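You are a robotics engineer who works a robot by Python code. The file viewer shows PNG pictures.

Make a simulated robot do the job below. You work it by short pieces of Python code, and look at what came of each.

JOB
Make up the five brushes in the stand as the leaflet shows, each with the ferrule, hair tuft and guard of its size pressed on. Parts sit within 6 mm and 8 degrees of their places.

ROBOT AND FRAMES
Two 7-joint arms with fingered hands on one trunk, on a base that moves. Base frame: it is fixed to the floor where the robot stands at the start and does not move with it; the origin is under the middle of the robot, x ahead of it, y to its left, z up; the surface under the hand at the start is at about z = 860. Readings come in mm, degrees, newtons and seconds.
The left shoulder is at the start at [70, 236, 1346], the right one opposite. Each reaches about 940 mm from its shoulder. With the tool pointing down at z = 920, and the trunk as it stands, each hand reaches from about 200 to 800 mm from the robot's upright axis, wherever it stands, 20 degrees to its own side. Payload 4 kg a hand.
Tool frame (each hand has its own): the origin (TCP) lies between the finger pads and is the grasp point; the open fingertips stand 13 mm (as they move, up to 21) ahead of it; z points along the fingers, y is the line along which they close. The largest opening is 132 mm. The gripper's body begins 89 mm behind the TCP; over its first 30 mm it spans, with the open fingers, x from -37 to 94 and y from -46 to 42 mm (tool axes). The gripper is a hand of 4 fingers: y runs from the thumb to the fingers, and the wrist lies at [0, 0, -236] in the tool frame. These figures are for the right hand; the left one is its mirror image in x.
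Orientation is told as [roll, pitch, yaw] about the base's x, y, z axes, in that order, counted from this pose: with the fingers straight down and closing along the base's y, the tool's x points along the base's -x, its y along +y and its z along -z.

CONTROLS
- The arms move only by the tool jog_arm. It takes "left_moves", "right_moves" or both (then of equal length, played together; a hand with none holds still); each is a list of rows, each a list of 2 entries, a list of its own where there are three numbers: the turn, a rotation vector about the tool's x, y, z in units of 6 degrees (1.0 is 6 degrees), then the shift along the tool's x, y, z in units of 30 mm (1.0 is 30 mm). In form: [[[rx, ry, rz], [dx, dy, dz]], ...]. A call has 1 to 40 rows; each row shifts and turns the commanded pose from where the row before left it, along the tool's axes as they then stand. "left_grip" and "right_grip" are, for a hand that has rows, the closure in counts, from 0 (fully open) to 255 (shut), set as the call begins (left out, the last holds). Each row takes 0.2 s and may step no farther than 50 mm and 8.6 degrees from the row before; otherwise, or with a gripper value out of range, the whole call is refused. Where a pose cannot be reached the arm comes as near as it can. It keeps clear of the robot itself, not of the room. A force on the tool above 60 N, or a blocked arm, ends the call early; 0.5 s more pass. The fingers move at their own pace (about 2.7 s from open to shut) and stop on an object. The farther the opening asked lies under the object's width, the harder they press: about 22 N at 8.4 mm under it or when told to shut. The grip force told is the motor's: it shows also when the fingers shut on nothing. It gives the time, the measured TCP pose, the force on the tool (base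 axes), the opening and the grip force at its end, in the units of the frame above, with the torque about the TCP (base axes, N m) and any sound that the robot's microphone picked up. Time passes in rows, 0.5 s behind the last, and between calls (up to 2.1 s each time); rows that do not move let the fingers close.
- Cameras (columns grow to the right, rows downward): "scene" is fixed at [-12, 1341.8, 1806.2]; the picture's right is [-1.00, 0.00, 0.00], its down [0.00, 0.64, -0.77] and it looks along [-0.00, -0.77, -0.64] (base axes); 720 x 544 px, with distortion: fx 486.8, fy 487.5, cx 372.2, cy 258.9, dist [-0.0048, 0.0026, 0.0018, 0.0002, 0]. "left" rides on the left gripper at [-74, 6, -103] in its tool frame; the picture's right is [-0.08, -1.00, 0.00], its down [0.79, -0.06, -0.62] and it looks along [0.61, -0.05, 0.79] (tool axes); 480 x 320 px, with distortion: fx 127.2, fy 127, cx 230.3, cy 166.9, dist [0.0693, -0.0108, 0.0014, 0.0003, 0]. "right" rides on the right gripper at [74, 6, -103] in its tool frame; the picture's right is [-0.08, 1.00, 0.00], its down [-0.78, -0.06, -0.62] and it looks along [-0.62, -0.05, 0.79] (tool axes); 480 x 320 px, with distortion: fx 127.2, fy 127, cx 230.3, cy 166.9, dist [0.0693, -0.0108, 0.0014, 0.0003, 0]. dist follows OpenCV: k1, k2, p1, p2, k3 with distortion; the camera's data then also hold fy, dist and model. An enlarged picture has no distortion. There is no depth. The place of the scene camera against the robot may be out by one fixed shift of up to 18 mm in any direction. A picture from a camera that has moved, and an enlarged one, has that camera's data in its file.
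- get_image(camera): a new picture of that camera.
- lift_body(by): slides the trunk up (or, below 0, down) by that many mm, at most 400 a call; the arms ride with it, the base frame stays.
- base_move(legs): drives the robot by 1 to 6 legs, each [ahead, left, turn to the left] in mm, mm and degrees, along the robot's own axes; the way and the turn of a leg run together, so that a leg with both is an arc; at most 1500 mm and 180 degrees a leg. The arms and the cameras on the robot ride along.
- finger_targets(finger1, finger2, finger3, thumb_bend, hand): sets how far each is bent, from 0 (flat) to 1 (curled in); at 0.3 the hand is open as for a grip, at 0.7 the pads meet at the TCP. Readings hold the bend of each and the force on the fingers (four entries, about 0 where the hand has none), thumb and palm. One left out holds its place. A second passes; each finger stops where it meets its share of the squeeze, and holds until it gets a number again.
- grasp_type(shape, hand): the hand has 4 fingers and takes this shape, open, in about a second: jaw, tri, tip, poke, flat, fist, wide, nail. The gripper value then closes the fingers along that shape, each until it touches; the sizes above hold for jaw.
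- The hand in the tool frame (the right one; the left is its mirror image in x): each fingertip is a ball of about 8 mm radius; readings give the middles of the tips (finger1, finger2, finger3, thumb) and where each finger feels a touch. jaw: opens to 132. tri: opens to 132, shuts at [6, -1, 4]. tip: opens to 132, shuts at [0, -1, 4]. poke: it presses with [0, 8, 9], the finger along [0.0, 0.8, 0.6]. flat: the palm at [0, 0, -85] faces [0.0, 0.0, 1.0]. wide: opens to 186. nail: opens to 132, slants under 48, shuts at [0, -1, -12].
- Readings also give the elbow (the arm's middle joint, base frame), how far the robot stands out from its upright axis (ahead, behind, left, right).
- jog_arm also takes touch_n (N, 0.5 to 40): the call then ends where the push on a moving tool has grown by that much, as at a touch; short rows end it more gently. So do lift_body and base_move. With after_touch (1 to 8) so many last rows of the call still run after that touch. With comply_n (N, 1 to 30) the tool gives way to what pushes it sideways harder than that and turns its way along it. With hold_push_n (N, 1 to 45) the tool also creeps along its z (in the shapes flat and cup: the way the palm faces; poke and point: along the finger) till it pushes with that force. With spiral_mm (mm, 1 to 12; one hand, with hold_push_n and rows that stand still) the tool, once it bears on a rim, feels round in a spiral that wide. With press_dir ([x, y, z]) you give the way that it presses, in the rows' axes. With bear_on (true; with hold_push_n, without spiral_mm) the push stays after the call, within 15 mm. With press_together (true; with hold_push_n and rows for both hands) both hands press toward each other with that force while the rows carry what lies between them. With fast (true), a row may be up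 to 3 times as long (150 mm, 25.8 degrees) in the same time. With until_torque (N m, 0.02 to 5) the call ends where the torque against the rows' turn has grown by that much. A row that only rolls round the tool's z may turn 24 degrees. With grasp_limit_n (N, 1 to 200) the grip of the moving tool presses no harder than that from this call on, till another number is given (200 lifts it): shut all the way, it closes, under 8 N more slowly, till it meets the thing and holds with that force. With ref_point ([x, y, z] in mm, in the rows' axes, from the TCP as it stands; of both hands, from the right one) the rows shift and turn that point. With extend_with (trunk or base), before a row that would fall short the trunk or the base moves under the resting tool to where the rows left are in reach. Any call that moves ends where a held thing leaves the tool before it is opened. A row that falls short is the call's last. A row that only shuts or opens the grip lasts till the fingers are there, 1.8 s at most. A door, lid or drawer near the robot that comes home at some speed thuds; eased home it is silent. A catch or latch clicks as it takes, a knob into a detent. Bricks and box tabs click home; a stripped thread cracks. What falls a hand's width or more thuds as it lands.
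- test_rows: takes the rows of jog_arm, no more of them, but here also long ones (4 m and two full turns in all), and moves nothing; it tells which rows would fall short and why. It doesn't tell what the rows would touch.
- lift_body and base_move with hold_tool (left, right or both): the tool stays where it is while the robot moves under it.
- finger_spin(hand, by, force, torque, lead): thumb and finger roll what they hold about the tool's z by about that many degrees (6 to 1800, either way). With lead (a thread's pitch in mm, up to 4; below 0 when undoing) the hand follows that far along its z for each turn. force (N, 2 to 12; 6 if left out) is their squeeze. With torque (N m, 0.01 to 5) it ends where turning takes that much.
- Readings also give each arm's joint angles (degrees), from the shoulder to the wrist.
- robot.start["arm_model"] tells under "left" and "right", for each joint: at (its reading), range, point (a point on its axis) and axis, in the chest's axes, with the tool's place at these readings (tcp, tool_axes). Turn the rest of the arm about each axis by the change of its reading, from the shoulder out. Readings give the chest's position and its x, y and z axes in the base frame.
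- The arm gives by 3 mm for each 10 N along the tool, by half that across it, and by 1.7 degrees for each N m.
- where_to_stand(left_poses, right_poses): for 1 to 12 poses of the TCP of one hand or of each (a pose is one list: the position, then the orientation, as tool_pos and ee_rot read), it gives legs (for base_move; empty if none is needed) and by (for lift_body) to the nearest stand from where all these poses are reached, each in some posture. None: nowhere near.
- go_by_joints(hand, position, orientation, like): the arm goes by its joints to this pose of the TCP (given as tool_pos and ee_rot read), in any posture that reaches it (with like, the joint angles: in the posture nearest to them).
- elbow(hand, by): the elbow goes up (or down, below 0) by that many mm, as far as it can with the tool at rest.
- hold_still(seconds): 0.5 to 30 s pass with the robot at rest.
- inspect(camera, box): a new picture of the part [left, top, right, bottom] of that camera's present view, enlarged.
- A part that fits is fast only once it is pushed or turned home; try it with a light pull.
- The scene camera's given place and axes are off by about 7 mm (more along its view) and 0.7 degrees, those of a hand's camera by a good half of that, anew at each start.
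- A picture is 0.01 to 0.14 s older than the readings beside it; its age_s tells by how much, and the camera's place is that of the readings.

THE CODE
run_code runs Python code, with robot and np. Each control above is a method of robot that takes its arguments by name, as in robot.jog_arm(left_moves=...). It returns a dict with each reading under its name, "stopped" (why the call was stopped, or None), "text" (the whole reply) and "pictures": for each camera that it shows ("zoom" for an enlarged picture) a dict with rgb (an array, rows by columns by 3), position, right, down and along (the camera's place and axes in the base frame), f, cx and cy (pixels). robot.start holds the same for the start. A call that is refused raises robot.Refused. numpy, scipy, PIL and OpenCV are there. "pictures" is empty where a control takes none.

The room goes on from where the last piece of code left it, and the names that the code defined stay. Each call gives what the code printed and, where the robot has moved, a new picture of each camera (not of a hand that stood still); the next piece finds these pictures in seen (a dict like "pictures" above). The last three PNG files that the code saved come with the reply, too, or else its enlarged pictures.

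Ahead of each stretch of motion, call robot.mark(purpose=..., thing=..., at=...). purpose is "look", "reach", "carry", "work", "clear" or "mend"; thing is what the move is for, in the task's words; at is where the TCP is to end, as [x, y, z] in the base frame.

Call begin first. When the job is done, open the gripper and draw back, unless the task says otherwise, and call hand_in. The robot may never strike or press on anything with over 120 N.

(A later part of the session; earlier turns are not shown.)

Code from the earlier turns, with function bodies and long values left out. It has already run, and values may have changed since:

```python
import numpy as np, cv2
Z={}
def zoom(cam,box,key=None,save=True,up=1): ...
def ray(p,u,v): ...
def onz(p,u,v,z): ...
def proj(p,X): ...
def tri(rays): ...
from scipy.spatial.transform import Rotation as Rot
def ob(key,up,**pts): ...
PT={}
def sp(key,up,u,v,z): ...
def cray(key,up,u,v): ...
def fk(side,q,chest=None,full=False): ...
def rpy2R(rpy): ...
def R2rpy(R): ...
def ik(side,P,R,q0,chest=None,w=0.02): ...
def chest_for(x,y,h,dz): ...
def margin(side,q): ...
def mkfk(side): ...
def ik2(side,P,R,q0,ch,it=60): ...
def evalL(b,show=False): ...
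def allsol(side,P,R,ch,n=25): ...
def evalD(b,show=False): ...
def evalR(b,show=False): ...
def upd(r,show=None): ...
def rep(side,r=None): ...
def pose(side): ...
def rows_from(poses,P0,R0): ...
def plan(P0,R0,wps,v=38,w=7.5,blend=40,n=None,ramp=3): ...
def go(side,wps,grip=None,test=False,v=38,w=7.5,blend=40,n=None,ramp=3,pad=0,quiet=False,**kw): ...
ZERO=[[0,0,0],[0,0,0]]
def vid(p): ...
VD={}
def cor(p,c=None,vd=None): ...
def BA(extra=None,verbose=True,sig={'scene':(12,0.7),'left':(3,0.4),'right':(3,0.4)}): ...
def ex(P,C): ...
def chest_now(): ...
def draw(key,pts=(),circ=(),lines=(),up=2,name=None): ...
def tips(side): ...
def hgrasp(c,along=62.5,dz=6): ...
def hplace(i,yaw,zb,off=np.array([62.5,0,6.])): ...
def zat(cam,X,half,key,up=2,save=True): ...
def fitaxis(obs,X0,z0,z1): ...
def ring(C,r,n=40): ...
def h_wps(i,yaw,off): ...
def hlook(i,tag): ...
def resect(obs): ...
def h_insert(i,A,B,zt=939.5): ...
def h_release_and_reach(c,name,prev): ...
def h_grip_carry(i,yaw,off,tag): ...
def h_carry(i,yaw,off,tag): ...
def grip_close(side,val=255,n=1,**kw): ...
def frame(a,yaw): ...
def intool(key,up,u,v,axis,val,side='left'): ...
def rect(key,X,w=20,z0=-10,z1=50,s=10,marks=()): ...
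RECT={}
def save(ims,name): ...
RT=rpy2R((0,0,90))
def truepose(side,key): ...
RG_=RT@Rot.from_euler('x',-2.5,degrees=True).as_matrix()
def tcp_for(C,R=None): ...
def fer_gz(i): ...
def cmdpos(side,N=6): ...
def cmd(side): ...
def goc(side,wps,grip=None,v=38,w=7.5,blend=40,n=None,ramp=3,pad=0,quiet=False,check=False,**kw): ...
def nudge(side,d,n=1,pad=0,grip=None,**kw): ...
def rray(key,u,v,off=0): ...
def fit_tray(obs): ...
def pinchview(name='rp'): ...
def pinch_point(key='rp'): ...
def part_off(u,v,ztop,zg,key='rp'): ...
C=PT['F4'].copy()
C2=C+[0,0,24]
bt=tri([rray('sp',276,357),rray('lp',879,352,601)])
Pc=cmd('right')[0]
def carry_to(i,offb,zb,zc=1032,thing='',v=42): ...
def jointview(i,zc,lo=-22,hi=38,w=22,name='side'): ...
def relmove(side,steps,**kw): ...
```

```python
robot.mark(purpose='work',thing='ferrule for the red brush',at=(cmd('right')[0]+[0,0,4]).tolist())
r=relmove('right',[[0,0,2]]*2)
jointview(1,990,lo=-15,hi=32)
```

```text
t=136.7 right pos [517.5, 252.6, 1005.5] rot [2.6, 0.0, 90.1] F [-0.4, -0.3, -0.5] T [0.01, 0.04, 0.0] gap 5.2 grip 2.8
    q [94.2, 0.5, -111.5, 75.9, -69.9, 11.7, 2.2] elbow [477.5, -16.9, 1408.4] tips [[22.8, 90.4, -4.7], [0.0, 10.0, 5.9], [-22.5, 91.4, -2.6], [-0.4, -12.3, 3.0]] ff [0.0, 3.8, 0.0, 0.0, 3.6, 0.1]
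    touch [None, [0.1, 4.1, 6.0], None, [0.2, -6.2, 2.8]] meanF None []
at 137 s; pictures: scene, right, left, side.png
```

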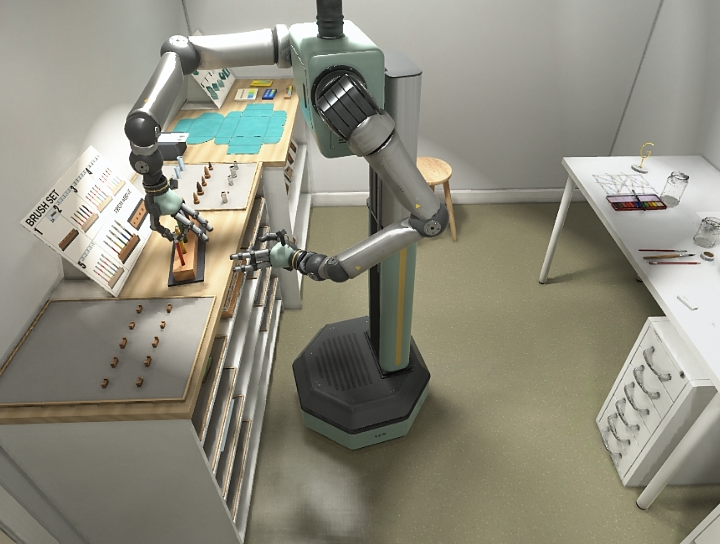

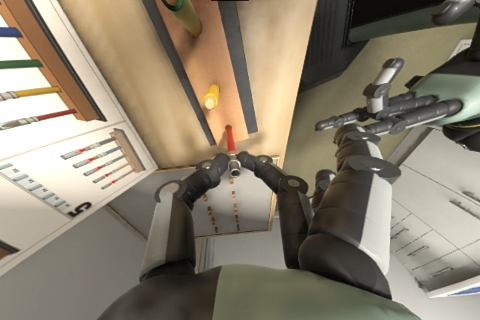

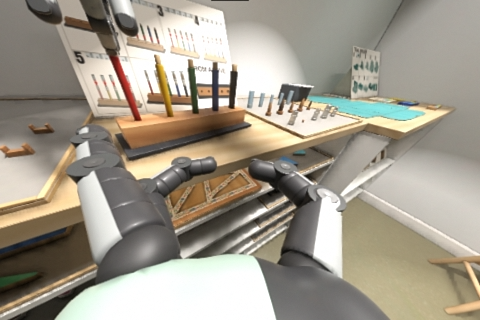

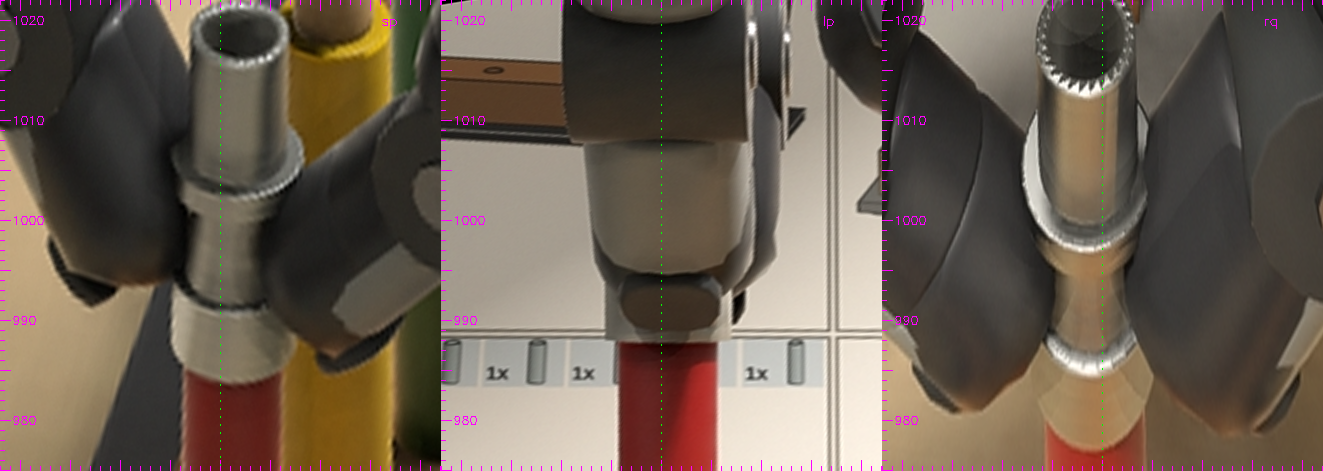

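```python
RG_=RT@Rot.from_euler('x',-3.2,degrees=True).as_matrix()
def cnt(w): return int(round((132-w)/132*255))
def release(w,thing):
    robot.mark(purpose='clear',thing=thing,at=(cmd('right')[0]+[0,0,40]).tolist())
    upd(robot.jog_arm(right_moves=[ZERO],right_grip=cnt(w)))
def reach(C,w,thing,zclear,ztop):
    """from over the stand to the pinch at C; zclear: TCP height that clears the stand's parts; ztop: top of the tallest part on the way down"""
    Pc,R=cmd('right');T=tcp_for(C)
    za=ztop+30
    wps=[(np.array([Pc[0],Pc[1],zclear]),RG_),(np.array([(Pc[0]+T[0])/2 if T[0]>560 else T[0],min(-30,Pc[1]-60),zclear]),RG_),(np.array([T[0],T[1],za]),RG_),(T,RG_)]
    robot.mark(purpose='reach',thing=thing,at=T.tolist())
    r=goc('right',wps,grip=cnt(w),v=42,blend=[16,70,16],ramp=4,pad=1,check=True);print('T',T)
    pinchview();return r
r=relmove('right',[[.6,.3,-2.2]]*2,touch_n=3)
release(26,'ferrule for the red brush')
C=PT['F1'].copy();C[2]=fer_gz(2)
r=reach(C,27,'ferrule for the yellow brush',1045,910)
```

```text
t=137.4 right pos [519.1, 253.4, 1000.5] rot [2.6, 0.1, 90.0] F [-0.5, 0.2, -0.2] T [0.02, 0.0, -0.03] gap 5.2 grip 2.5
    q [93.8, 0.2, -111.8, 75.3, -69.7, 11.6, 1.9] elbow [478.1, -12.3, 1404.5] tips [[22.8, 90.4, -4.7], [0.0, 10.0, 5.9], [-22.5, 91.4, -2.6], [-0.4, -12.3, 3.0]] ff [0.0, 3.8, 0.0, 0.1, 3.6, 0.1]
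    touch [None, [0.0, 4.4, 5.2], None, [-0.4, -5.8, 3.1]] meanF None []
t=144.4 right pos [503.2, -378.3, 884.3] rot [3.2, -0.1, 90.5] F [-0.1, 0.1, 0.6] T [0.01, 0.01, 0.0] gap 26.5 grip 0.2
    q [90.6, 83.2, -128.5, 93.1, -54.9, -0.6, -65.4] elbow [306.2, -446.4, 1373.3] tips [[23.1, 101.3, -10.4], [0.5, 22.5, 4.4], [-22.9, 103.2, -11.8], [-0.2, -22.9, 3.8]] ff [0.0, 0.0, 0.1, 0.0, 0.0, 0.0]
T [ 501.24 -377.78  884.51]
at 144 s; pictures: scene, right, left, rp.png
```

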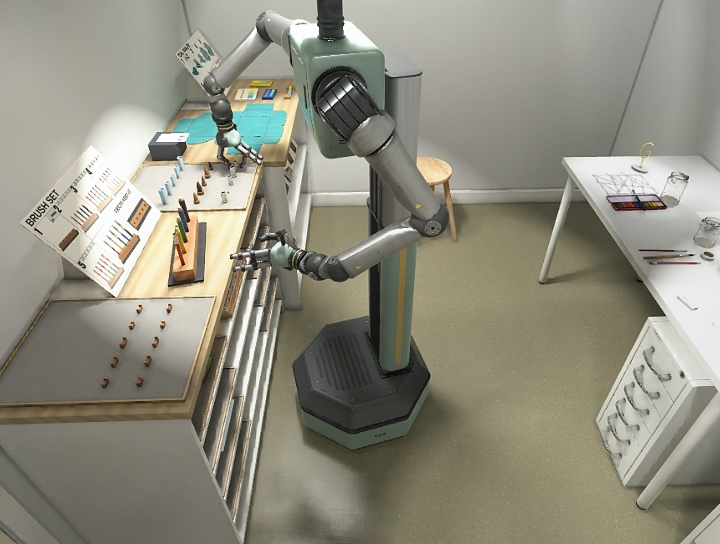

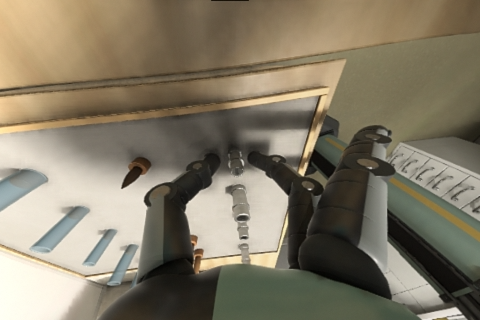

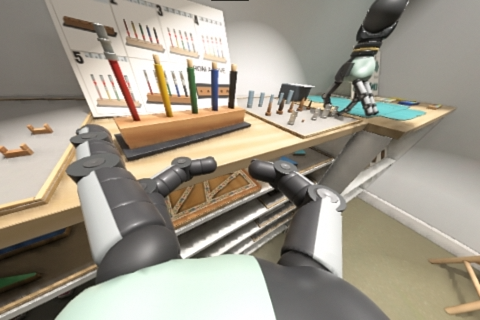

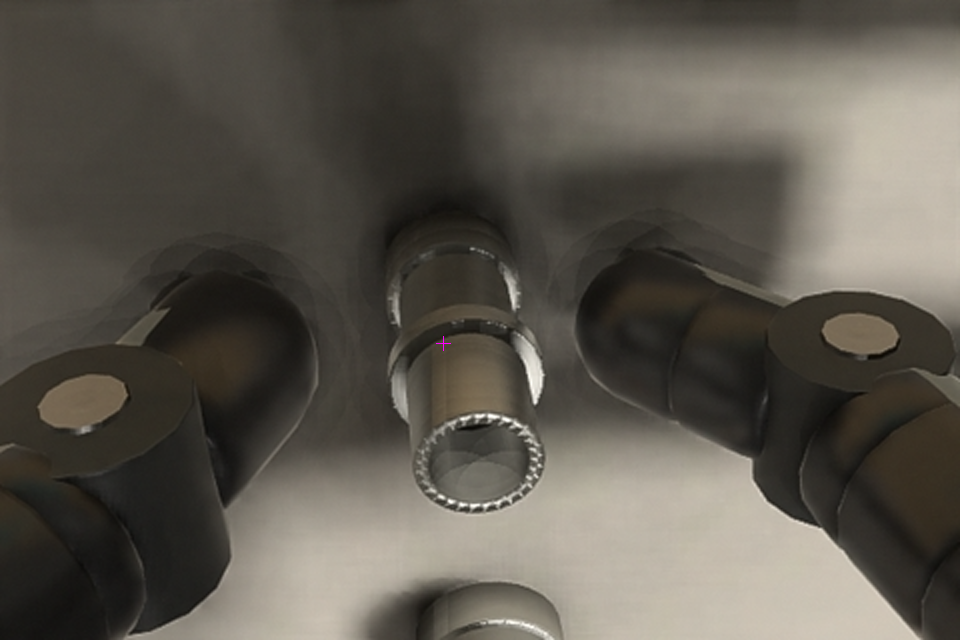

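```python
PUV=np.array([438.,345.])
def centre_close(u,v,name,zg,lim=3,wmap=0.25,dy=0):
    d=part_off(u,v,PT[name][2],zg);C=PT[name].copy();C[2]=zg
    dm=tcp_for(C)-cmd('right')[0];print('by map',dm)
    d=d*(1-wmap)+dm*wmap
    assert np.linalg.norm(d)<7
    r=nudge('right',d+[0,dy,0],n=1,pad=7,grip=255,grasp_limit_n=lim)
    if min(r['right_finger forces'][1],r['right_finger forces'][4])<0.5*lim: r=upd(robot.hold_still(seconds=0.6),'right')
    print(r.get('right_mean force'));pinchview();return r
r=centre_close(479,463,'F1',fer_gz(2))
```

```text
offset [-2.36  0.37 -0.74] cmd-read [0.92 1.19 1.36] | by map None
by map [-2.88 -0.68 -1.14]
t=146.1 right pos [500.6, -377.5, 884.2] rot [3.2, 0.0, 90.5] F [0.7, -0.9, 0.5] T [0.01, 0.04, 0.01] gap 5.4 grip 3.2
    q [90.5, 83.5, -128.5, 93.4, -54.9, -0.8, -65.4] elbow [307.4, -446.9, 1372.5] tips [[23.0, 92.9, -3.9], [0.6, 12.4, 5.8], [-23.2, 94.4, -4.5], [-0.2, -12.8, 3.6]] ff [0.0, 3.4, 0.0, 0.1, 3.8, 0.0]
    touch [None, [2.4, 7.0, 4.7], None, [0.1, -5.2, 4.1]]
[0.04, 0.04, 0.12]
at 146 s; pictures: scene, right, rp.png
```

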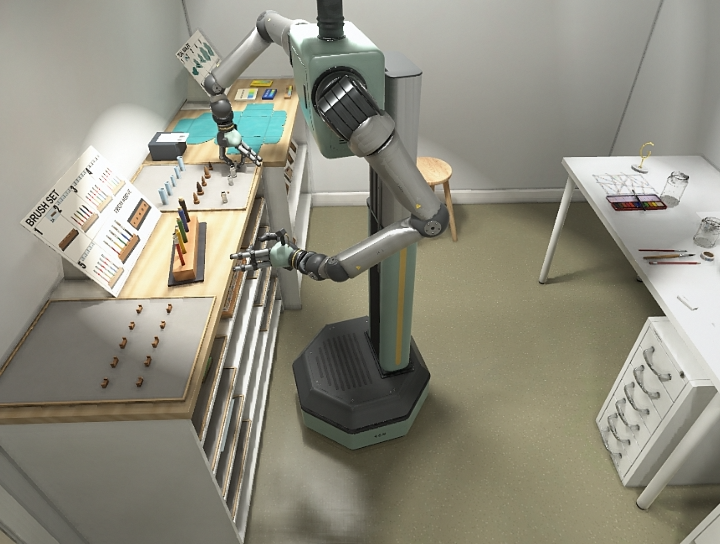

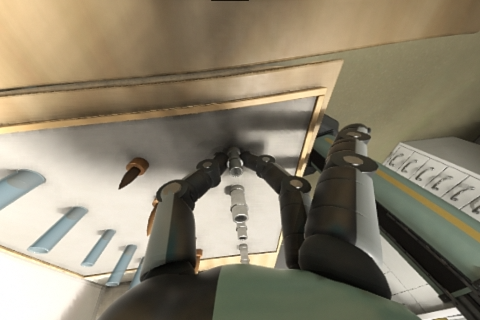

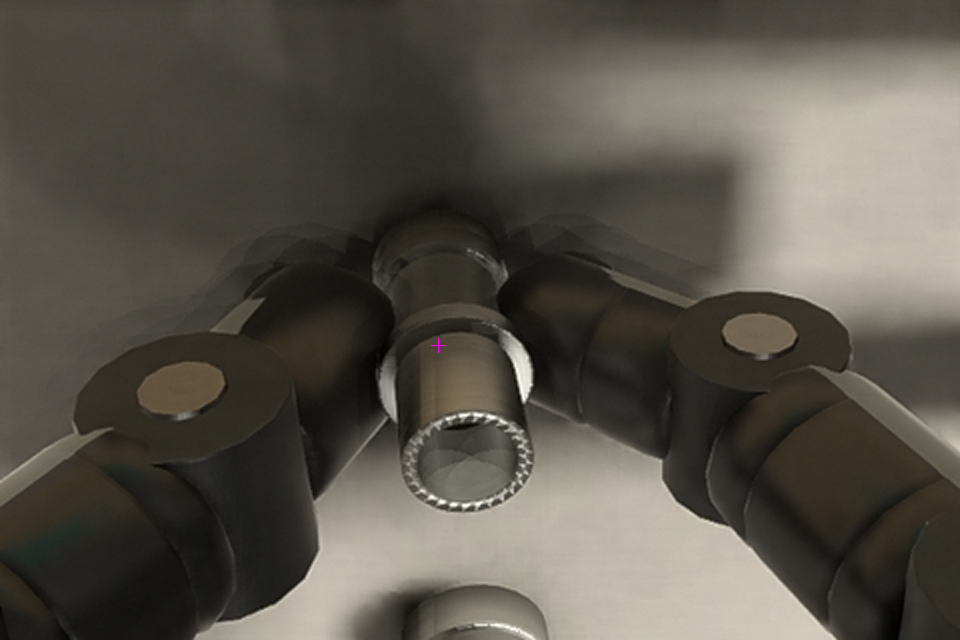

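```python
PUV=np.array([442.,358.])
r=relmove('right',[[0,0,0],[0,-1.8,0]],grip=cnt(15))
r=nudge('right',[0,0,0],n=1,pad=4,grip=255,grasp_limit_n=3)
pinchview()
```

```text
t=147.8 right pos [501.2, -379.1, 883.3] rot [3.2, 0.0, 90.5] F [-0.3, -0.5, 0.2] T [-0.01, -0.01, -0.02] gap 14.9 grip 0.1
    q [90.4, 83.6, -128.5, 93.1, -54.8, -0.7, -65.7] elbow [307.8, -449.7, 1371.9] tips [[22.5, 102.2, -10.8], [-0.2, 15.9, 4.9], [-23.1, 101.4, -10.1], [-0.2, -17.1, 4.3]] ff [0.1, 0.0, 0.1, 0.1, 0.1, 0.0]
    touch None meanF None []
t=149.7 right pos [501.2, -379.1, 883.4] rot [3.2, 0.0, 90.5] F [0.5, 0.1, -0.4] T [0.03, 0.0, 0.03] gap 8.6 grip 2.7
    q [90.4, 83.6, -128.5, 93.1, -54.9, -0.7, -65.7] elbow [307.8, -449.7, 1371.9] tips [[22.9, 93.8, -5.7], [0.1, 13.1, 5.1], [-22.6, 90.8, -3.9], [-0.2, -12.6, 3.0]] ff [0.0, 3.0, 0.0, 0.0, 2.9, 0.1]
    touch [None, [1.6, 7.4, 5.1], None, [-1.4, -4.7, 4.4]]
at 150 s; pictures: scene, rp.png
```

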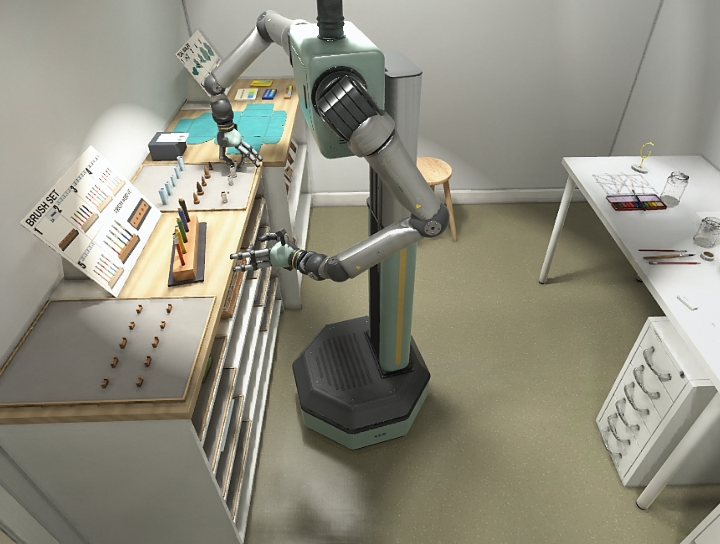

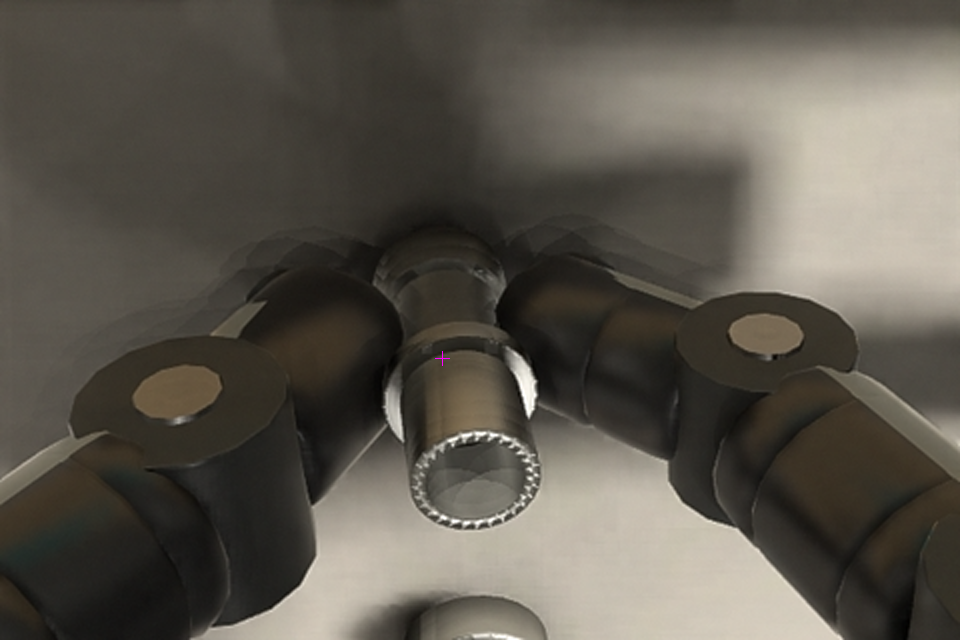

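```python
PUV=np.array([445.,360.])
def carry_to(i,offb,zb,zc=1032,thing='',v=42,lift=45):
    Pc,R=cmd('right');K=PT['K%d'%i];T=np.array([K[0],K[1],zb])-offb
    zt=zc-offb[2]-16
    wps=[(Pc+[0,0,lift],RG_),(np.array([min(Pc[0],T[0]) if Pc[0]<560 else (Pc[0]+T[0])/2,min(Pc[1]+150,-60),zt]),RG_),(np.array([T[0]-3,T[1]-22,max(zt,T[2]+10)]),RG_),(T,RG_)]
    robot.mark(purpose='carry',thing=thing,at=T.tolist())
    r=goc('right',wps,v=v,blend=[20,60,18],ramp=4,check=True,pad=1);print('T',T);return r
Pc=cmd('right')[0];offb=np.array([*PT['F1'][:2],866.2])-Pc;print(offb)
offb[:2]=offb[:2]*.5+np.array([0.2,0.6])*.5
r=carry_to(2,offb,1000.5,thing='ferrule for the yellow brush')
jointview(2,996)
```

```text
[ -0.44   0.9  -18.65]
t=154.6 right pos [535.3, 199.2, 1019.0] rot [3.3, 0.1, 90.0] F [-0.7, -0.1, -0.8] T [0.0, -0.01, -0.02] gap 8.6 grip 2.7
    q [96.9, 9.0, -112.0, 83.7, -69.8, 12.2, 0.8] elbow [494.1, -66.5, 1423.7] tips [[23.1, 90.8, -2.1], [0.5, 12.5, 4.9], [-22.6, 90.8, -3.9], [-0.2, -12.6, 3.0]] ff [0.1, 3.4, 0.0, 0.1, 3.4, 0.1]
T [ 533.31  198.66 1019.15]
at 155 s; pictures: scene, right, left, side.png
```

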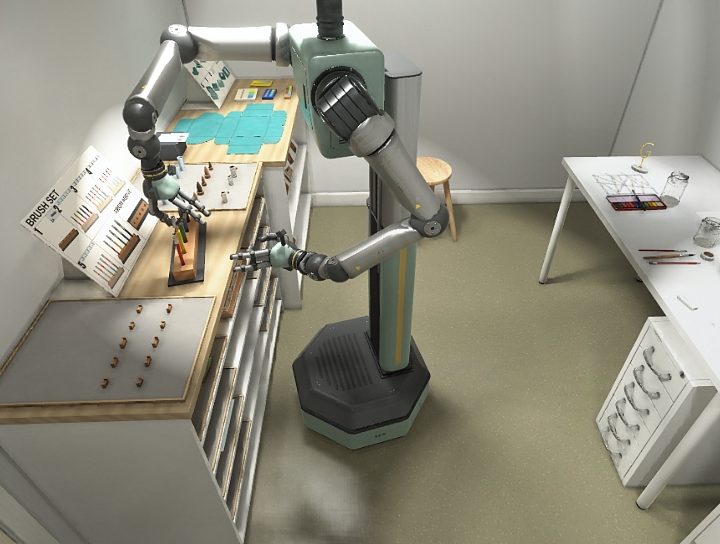

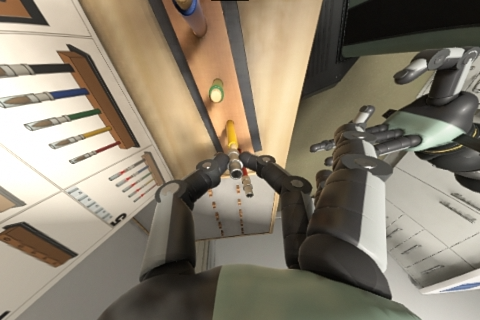

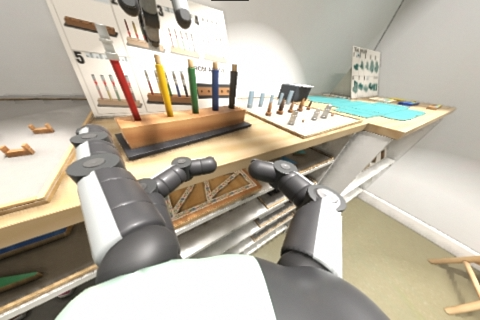

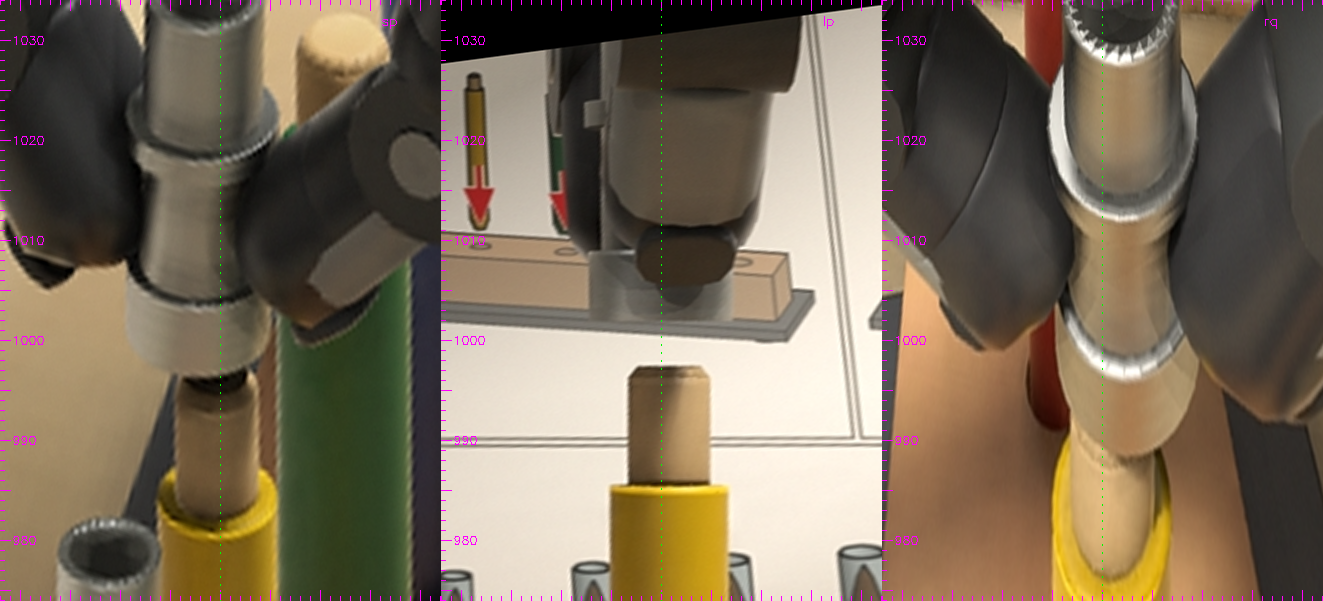

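```python
def solve_off(sp=None,lp=None,rq=None):
    """arguments: part minus target, in px of the upright views"""
    A=[];b=[]
    for k,v in (('sp',sp),('lp',lp),('rq',rq)):
        if v is not None: A.append(RECT[k][1][:2]);b.append(v/RECT[k][4])
    x=np.linalg.lstsq(np.array(A),np.array(b),rcond=None)[0];print('part off by',x,'res',np.array(A)@x-b)
    return np.array([-x[0],-x[1],0])
def press(d,depth,thing,touch=3.5,step=2):
    robot.mark(purpose='work',thing=thing,at=(cmd('right')[0]+d+[0,0,-depth]).tolist())
    n=int(round((depth+5)/step))
    r=relmove('right',[d]+[[0,0,-step]]*n,touch_n=touch);print(cmd('right')[0]);return r
d=solve_off(-18,-8.5,15)
r=press(d,16.5,'ferrule for the yellow brush')
jointview(2,990,lo=-15,hi=32)
```

```text
part off by [1.54 0.72] res [ 0.1  -0.04  0.09]
STOPPED: stopped in row 12 (right hand): the force on the tool changed by as much as was asked; the commanded pose now lies on the row's line, as far along as the tool got
t=157.6 right pos [534.3, 196.1, 1000.7] rot [3.3, 0.1, 90.0] F [0.2, -0.7, -0.7] T [-0.01, -0.03, 0.0] gap 9.3 grip 2.5
    q [95.2, 8.8, -112.8, 83.0, -68.8, 10.8, 0.5] elbow [490.8, -64.5, 1412.4] tips [[23.1, 90.8, -2.1], [0.5, 12.5, 4.9], [-22.6, 90.8, -3.9], [-0.2, -12.6, 3.0]] ff [0.1, 3.1, 0.1, 0.0, 3.2, 0.0]
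    touch [None, [0.5, 6.1, 3.7], None, [-0.8, -5.8, 4.2]] meanF None ['heard: snap']
[ 534.26  198.32 1001.05]
at 158 s; pictures: scene, right, side.png
```

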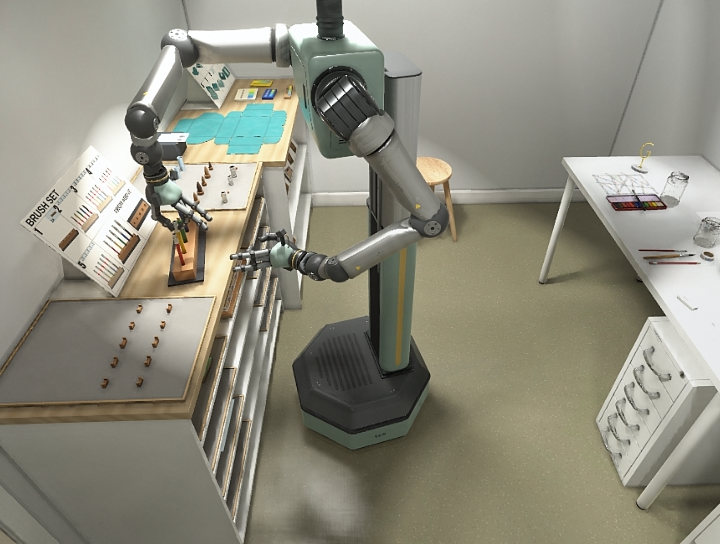

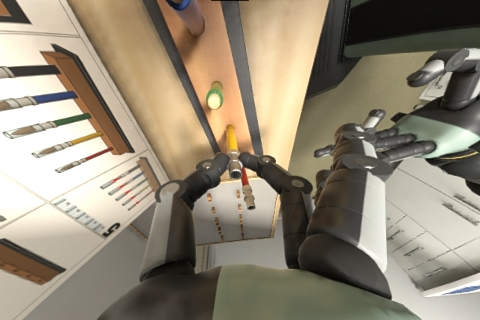

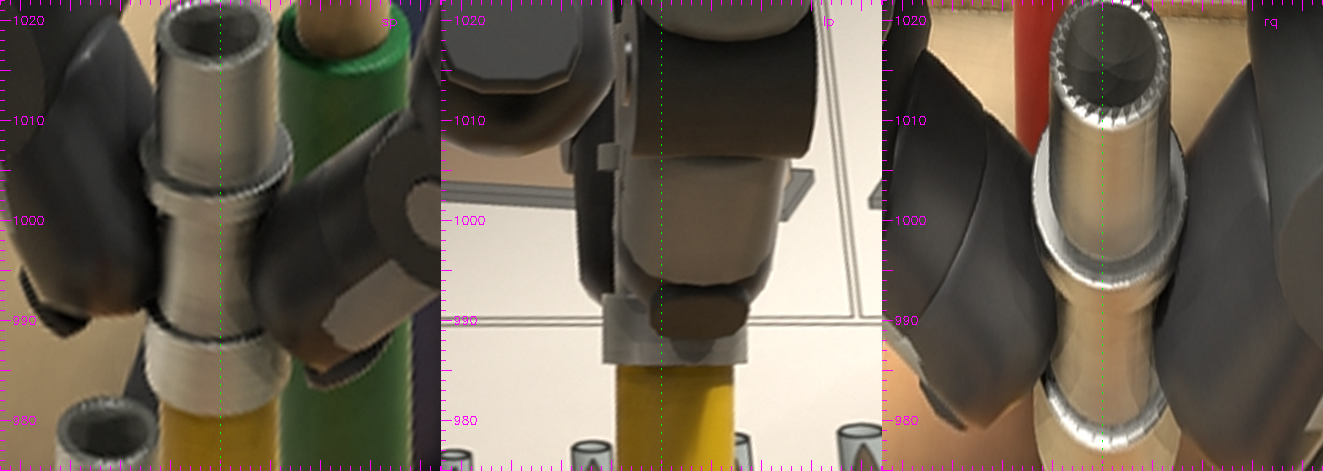

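```python
release(28,'ferrule for the yellow brush')
C=PT['F3'].copy();C[2]=fer_gz(3)
PINCH=np.array([-0.5,0.2,4.4])
r=reach(C,29,'ferrule for the green brush',1048,910)
```

```text
t=163.6 right pos [496.0, -258.1, 885.4] rot [3.3, 0.0, 90.0] F [-0.4, 0.2, 0.0] T [0.0, -0.02, 0.02] gap 28.2 grip 0.0
    q [86.5, 74.3, -123.9, 105.0, -56.2, -7.8, -46.0] elbow [354.0, -417.3, 1368.5] tips [[23.3, 101.8, -11.9], [0.0, 22.0, 4.9], [-23.1, 101.6, -11.3], [0.5, -24.1, 3.4]] ff [0.1, 0.0, 0.0, 0.0, 0.0, 0.1]
T [ 497.72 -258.86  886.05]
at 164 s; pictures: scene, right, left, rp.png
```

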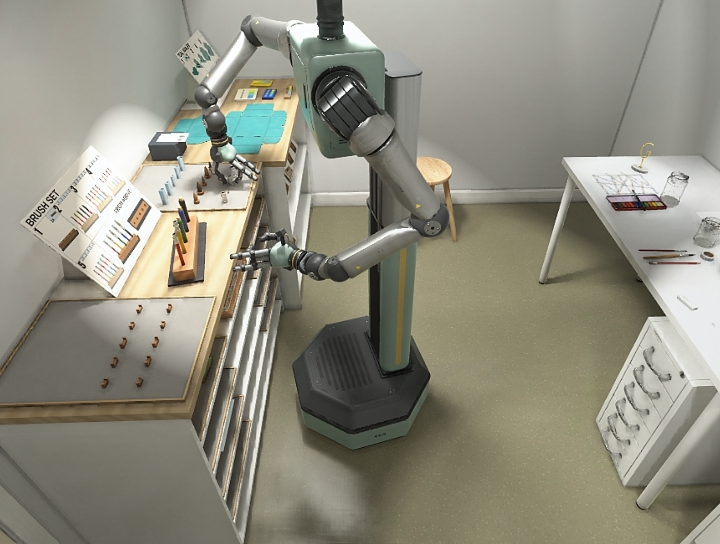

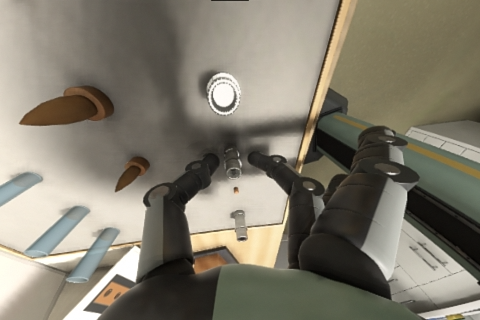

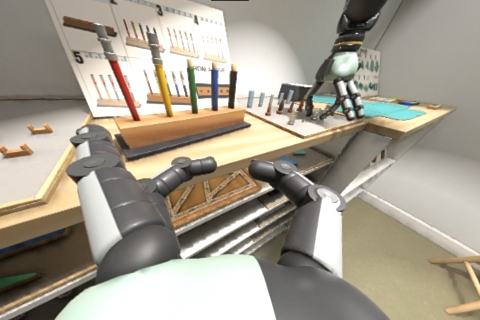

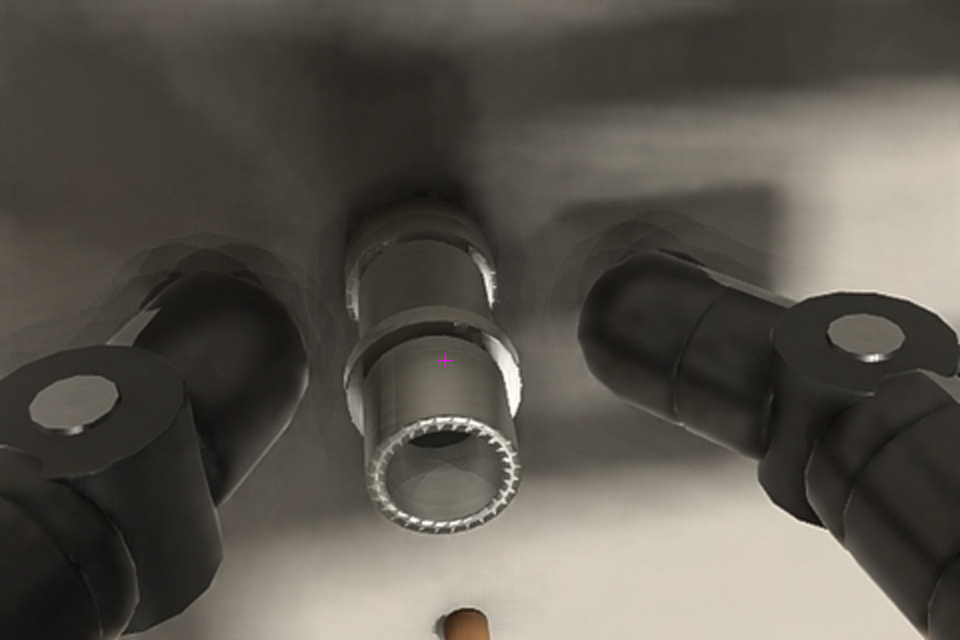

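```python
r=centre_close(444,475,'F3',fer_gz(3),wmap=0.15)
```

```text
offset [ 1.63 -3.14  0.53] cmd-read [ 0.15 -0.35  0.17] | by map None
by map [ 1.57 -0.41  0.48]
t=165.6 right pos [498.1, -260.7, 886.9] rot [3.3, 0.0, 90.0] F [-0.2, -0.1, 0.3] T [0.01, -0.01, 0.01] gap 9.6 grip 2.5
    q [86.6, 74.5, -123.8, 104.6, -56.4, -7.5, -46.5] elbow [352.5, -417.9, 1371.4] tips [[22.5, 92.4, -4.9], [-0.1, 13.4, 4.8], [-23.0, 93.4, -3.8], [0.4, -13.7, 2.4]] ff [0.0, 3.0, 0.0, 0.0, 2.7, 0.0]
    touch [None, [-2.4, 6.8, 4.9], None, [-2.0, -6.6, 4.1]]
[-0.08, 0.08, 0.2]
at 166 s; pictures: scene, right, rp.png
```

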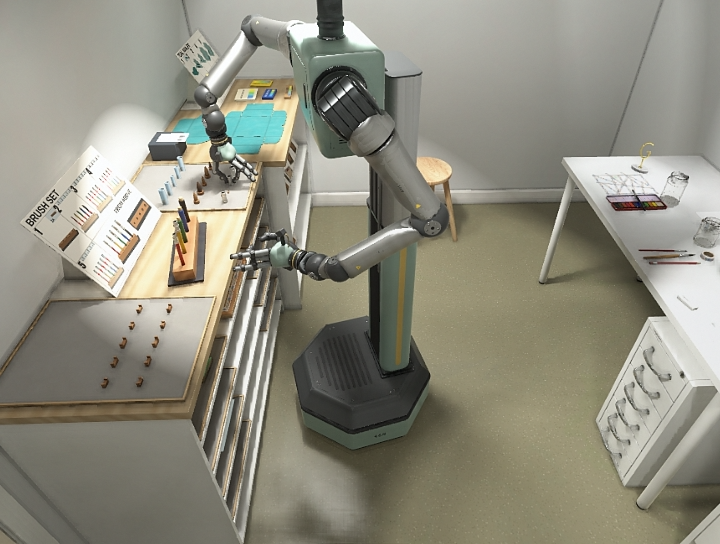

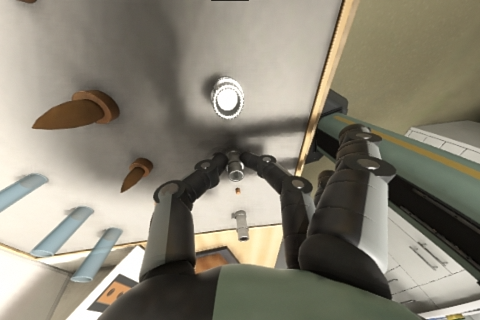

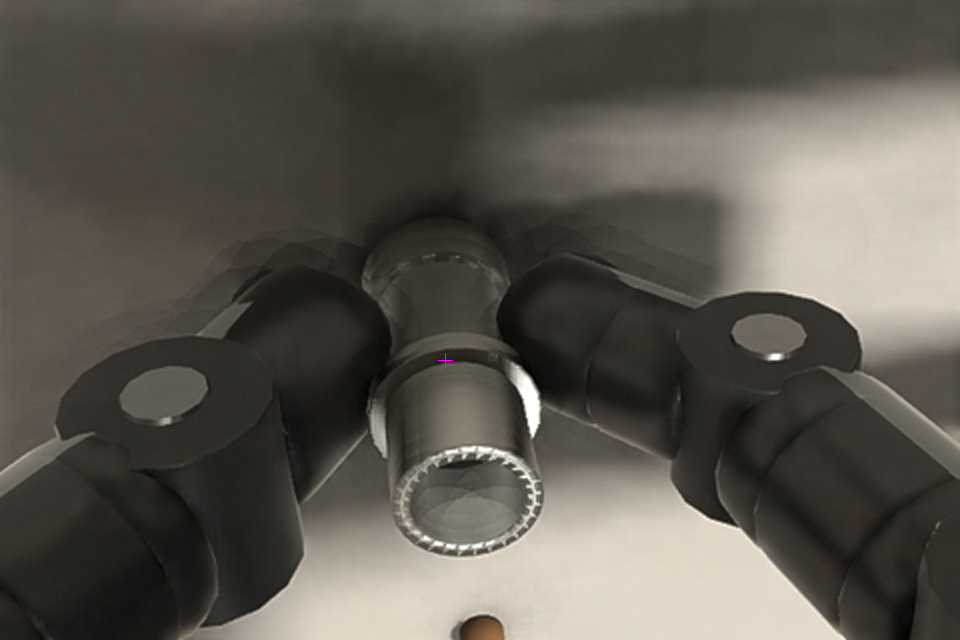

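```python
zoom('right',[90,60,262,250],'rw',up=3)
X=PT['F3'].copy();X[2]=881
zat('scene',X+[0,0,5],55,'sp',save=False);zat('left',X+[0,0,5],55,'lp',save=False)
save([rect('sp',X,30,-22,30),rect('lp',X,30,-22,30)],'side')
```

```text
at 166 s; pictures: rw.png, side.png
```

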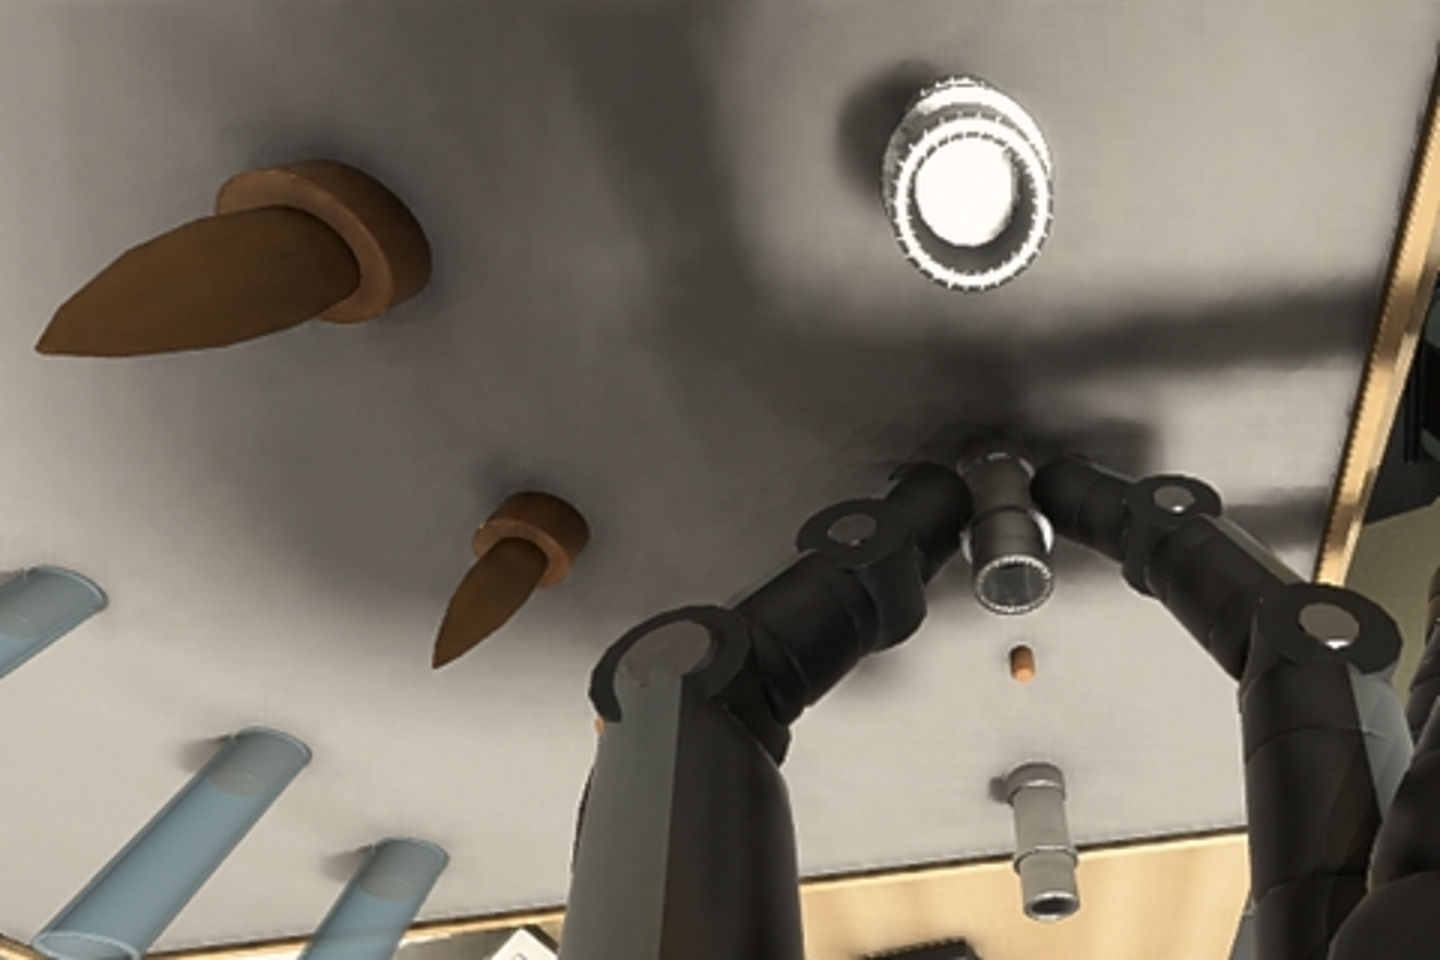

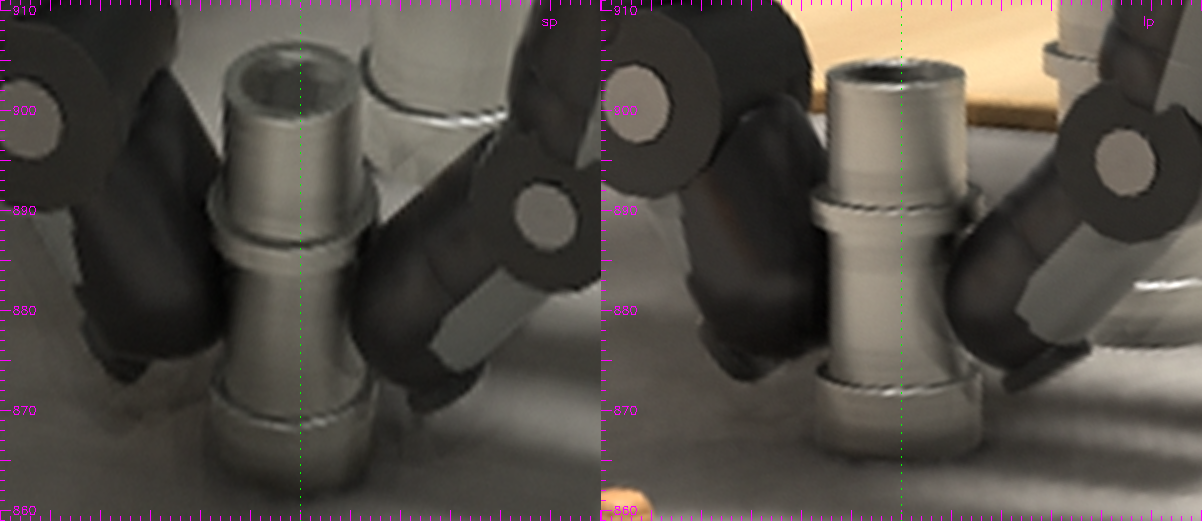

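```python
resect([('rw',3,'F2',970,203),('rw',3,'T2',37,349),('rw',3,'T3',435,667),('rw',3,'F5',1052,905),('rw',3,'G4',87,945)])
def cam_tool(key):
    """true tool pose from the (resected) camera pose, by the fixed mount"""
    q=cor(Z[key],np.zeros(6),VD.get(vid(Z[key]),np.zeros(6)))
    Rc=np.stack([q['right'],q['down'],q['along']],1);R=Rc@RCT.T
    return q['position']-R@PCT,R
al=np.array([-74,-5.66,95.]);al/=np.linalg.norm(al);rt=np.cross([0,0,1.],al);rt/=-np.linalg.norm(rt);dn=np.cross(al,rt)
RCT=np.stack([rt,dn,al],1);PCT=np.array([74,5.66,-103]);print(RCT.T)
Pt,Rt=cam_tool('rw');print('tool',Pt,R2rpy(Rt),'cmd',cmd('right')[0],'read',pose('right')[0])
top=onz(cor(Z['rp']),(468+.5)/2-.5,(501+.5)/2-.5,PT['F3'][2]);print(top,PT['F3'])
X=top.copy();X[2]=Pt[2]-4.4;print('in tool',Rt.T@(X-Pt))
q=cor(Z['rp']);print('pixel of axis at grip height',(proj(q,X)+.5)*2-.5,'pixel of tool point',(proj(q,Pt+Rt@np.array([0,0,4.4]))+.5)*2-.5)
draw('rp',circ=[(Pt+Rt@np.array([0,13.4,4.9]),8),(Pt+Rt@np.array([0,-13.9,3.2]),9.6)],pts=[X],name='a')
```

```text
resect [ 0.57  1.37 -0.1  -0.1   0.05  0.01] res 0.4
[[-0.08  1.   -0.  ]
 [-0.79 -0.06 -0.62]
 [-0.61 -0.05  0.79]]
tool [ 498.14 -259.29  886.94] [ 3.27 -0.2  89.92] cmd [ 497.84 -261.43  886.21] read [ 498.1 -260.7  886.9]
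[ 497.26 -256.19  902.94] [ 497.28 -258.36  902.94]
in tool [-3.08  0.63  4.45]
pixel of axis at grip height [449.59 371.28] pixel of tool point [441.61 347.85]
at 166 s; pictures: scene, a.png
```

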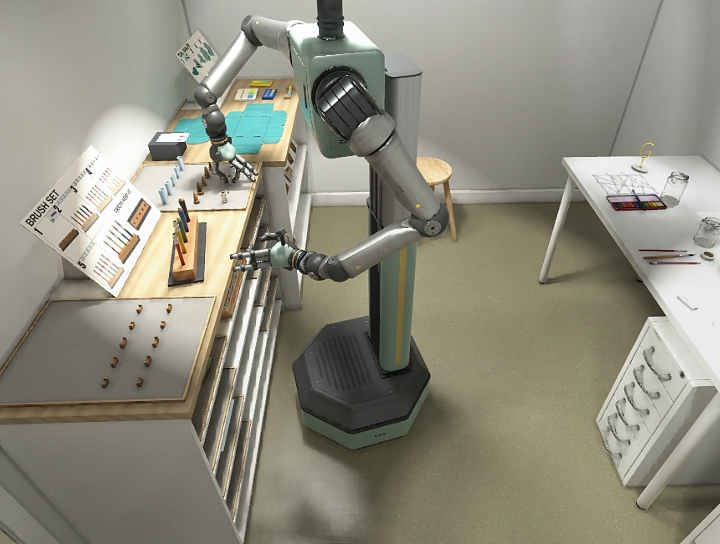

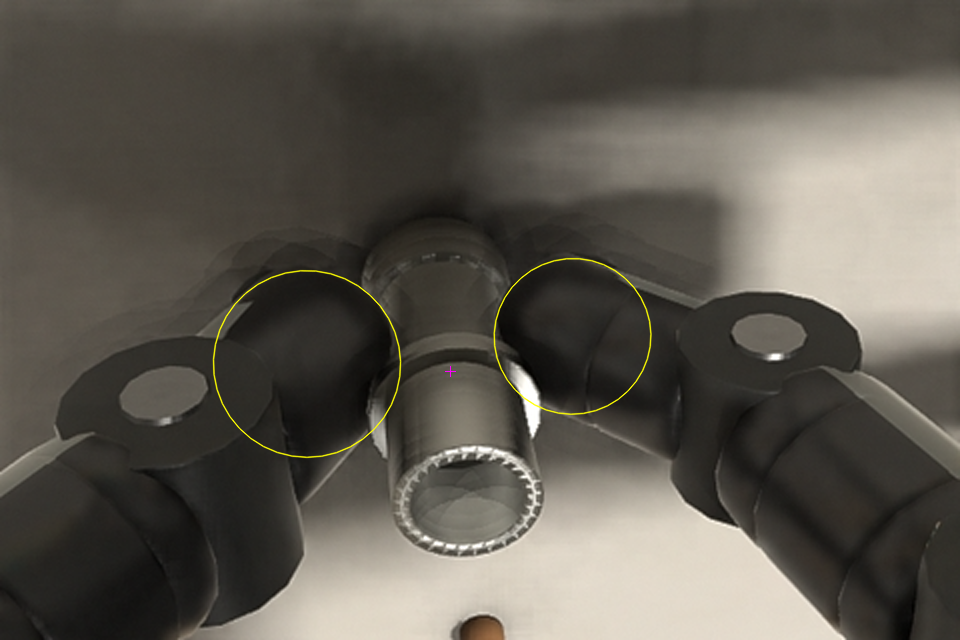

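```python
print(vid(Z['rp']),vid(Z['rw']),Z['rp']['f'],Z['rp']['cx'],Z['rp']['cy'])
print(sp('rw',3,1014,584,PT['F3'][2]),sp('rp',2,468,501,PT['F3'][2]),PT['F3'])
for n,uv in dict(F2=(970,203),T2=(37,349),T3=(435,667),F5=(1052,905),G4=(87,945)).items(): print(n,sp('rw',3,*uv,PT[n][2])-PT[n])
zat('scene',np.array([540,-230,890.]),150,'s28a',up=2)
```

```text
('right', np.float64(498.7), np.float64(-334.7), np.float64(988.9)) ('right', np.float64(498.7), np.float64(-334.7), np.float64(988.9)) 628.3 204.9 205.8
[ 497.35 -256.66  902.94] [ 497.26 -256.19  902.94] [ 497.28 -258.36  902.94]
F2 [0.02 0.11 0.  ]
T2 [-0.38 -0.7   0.  ]
T3 [-0.07  0.06  0.  ]
F5 [ 0.04 -0.3   0.  ]
G4 [0.19 0.3  0.  ]
at 166 s; pictures: s28a.png
```

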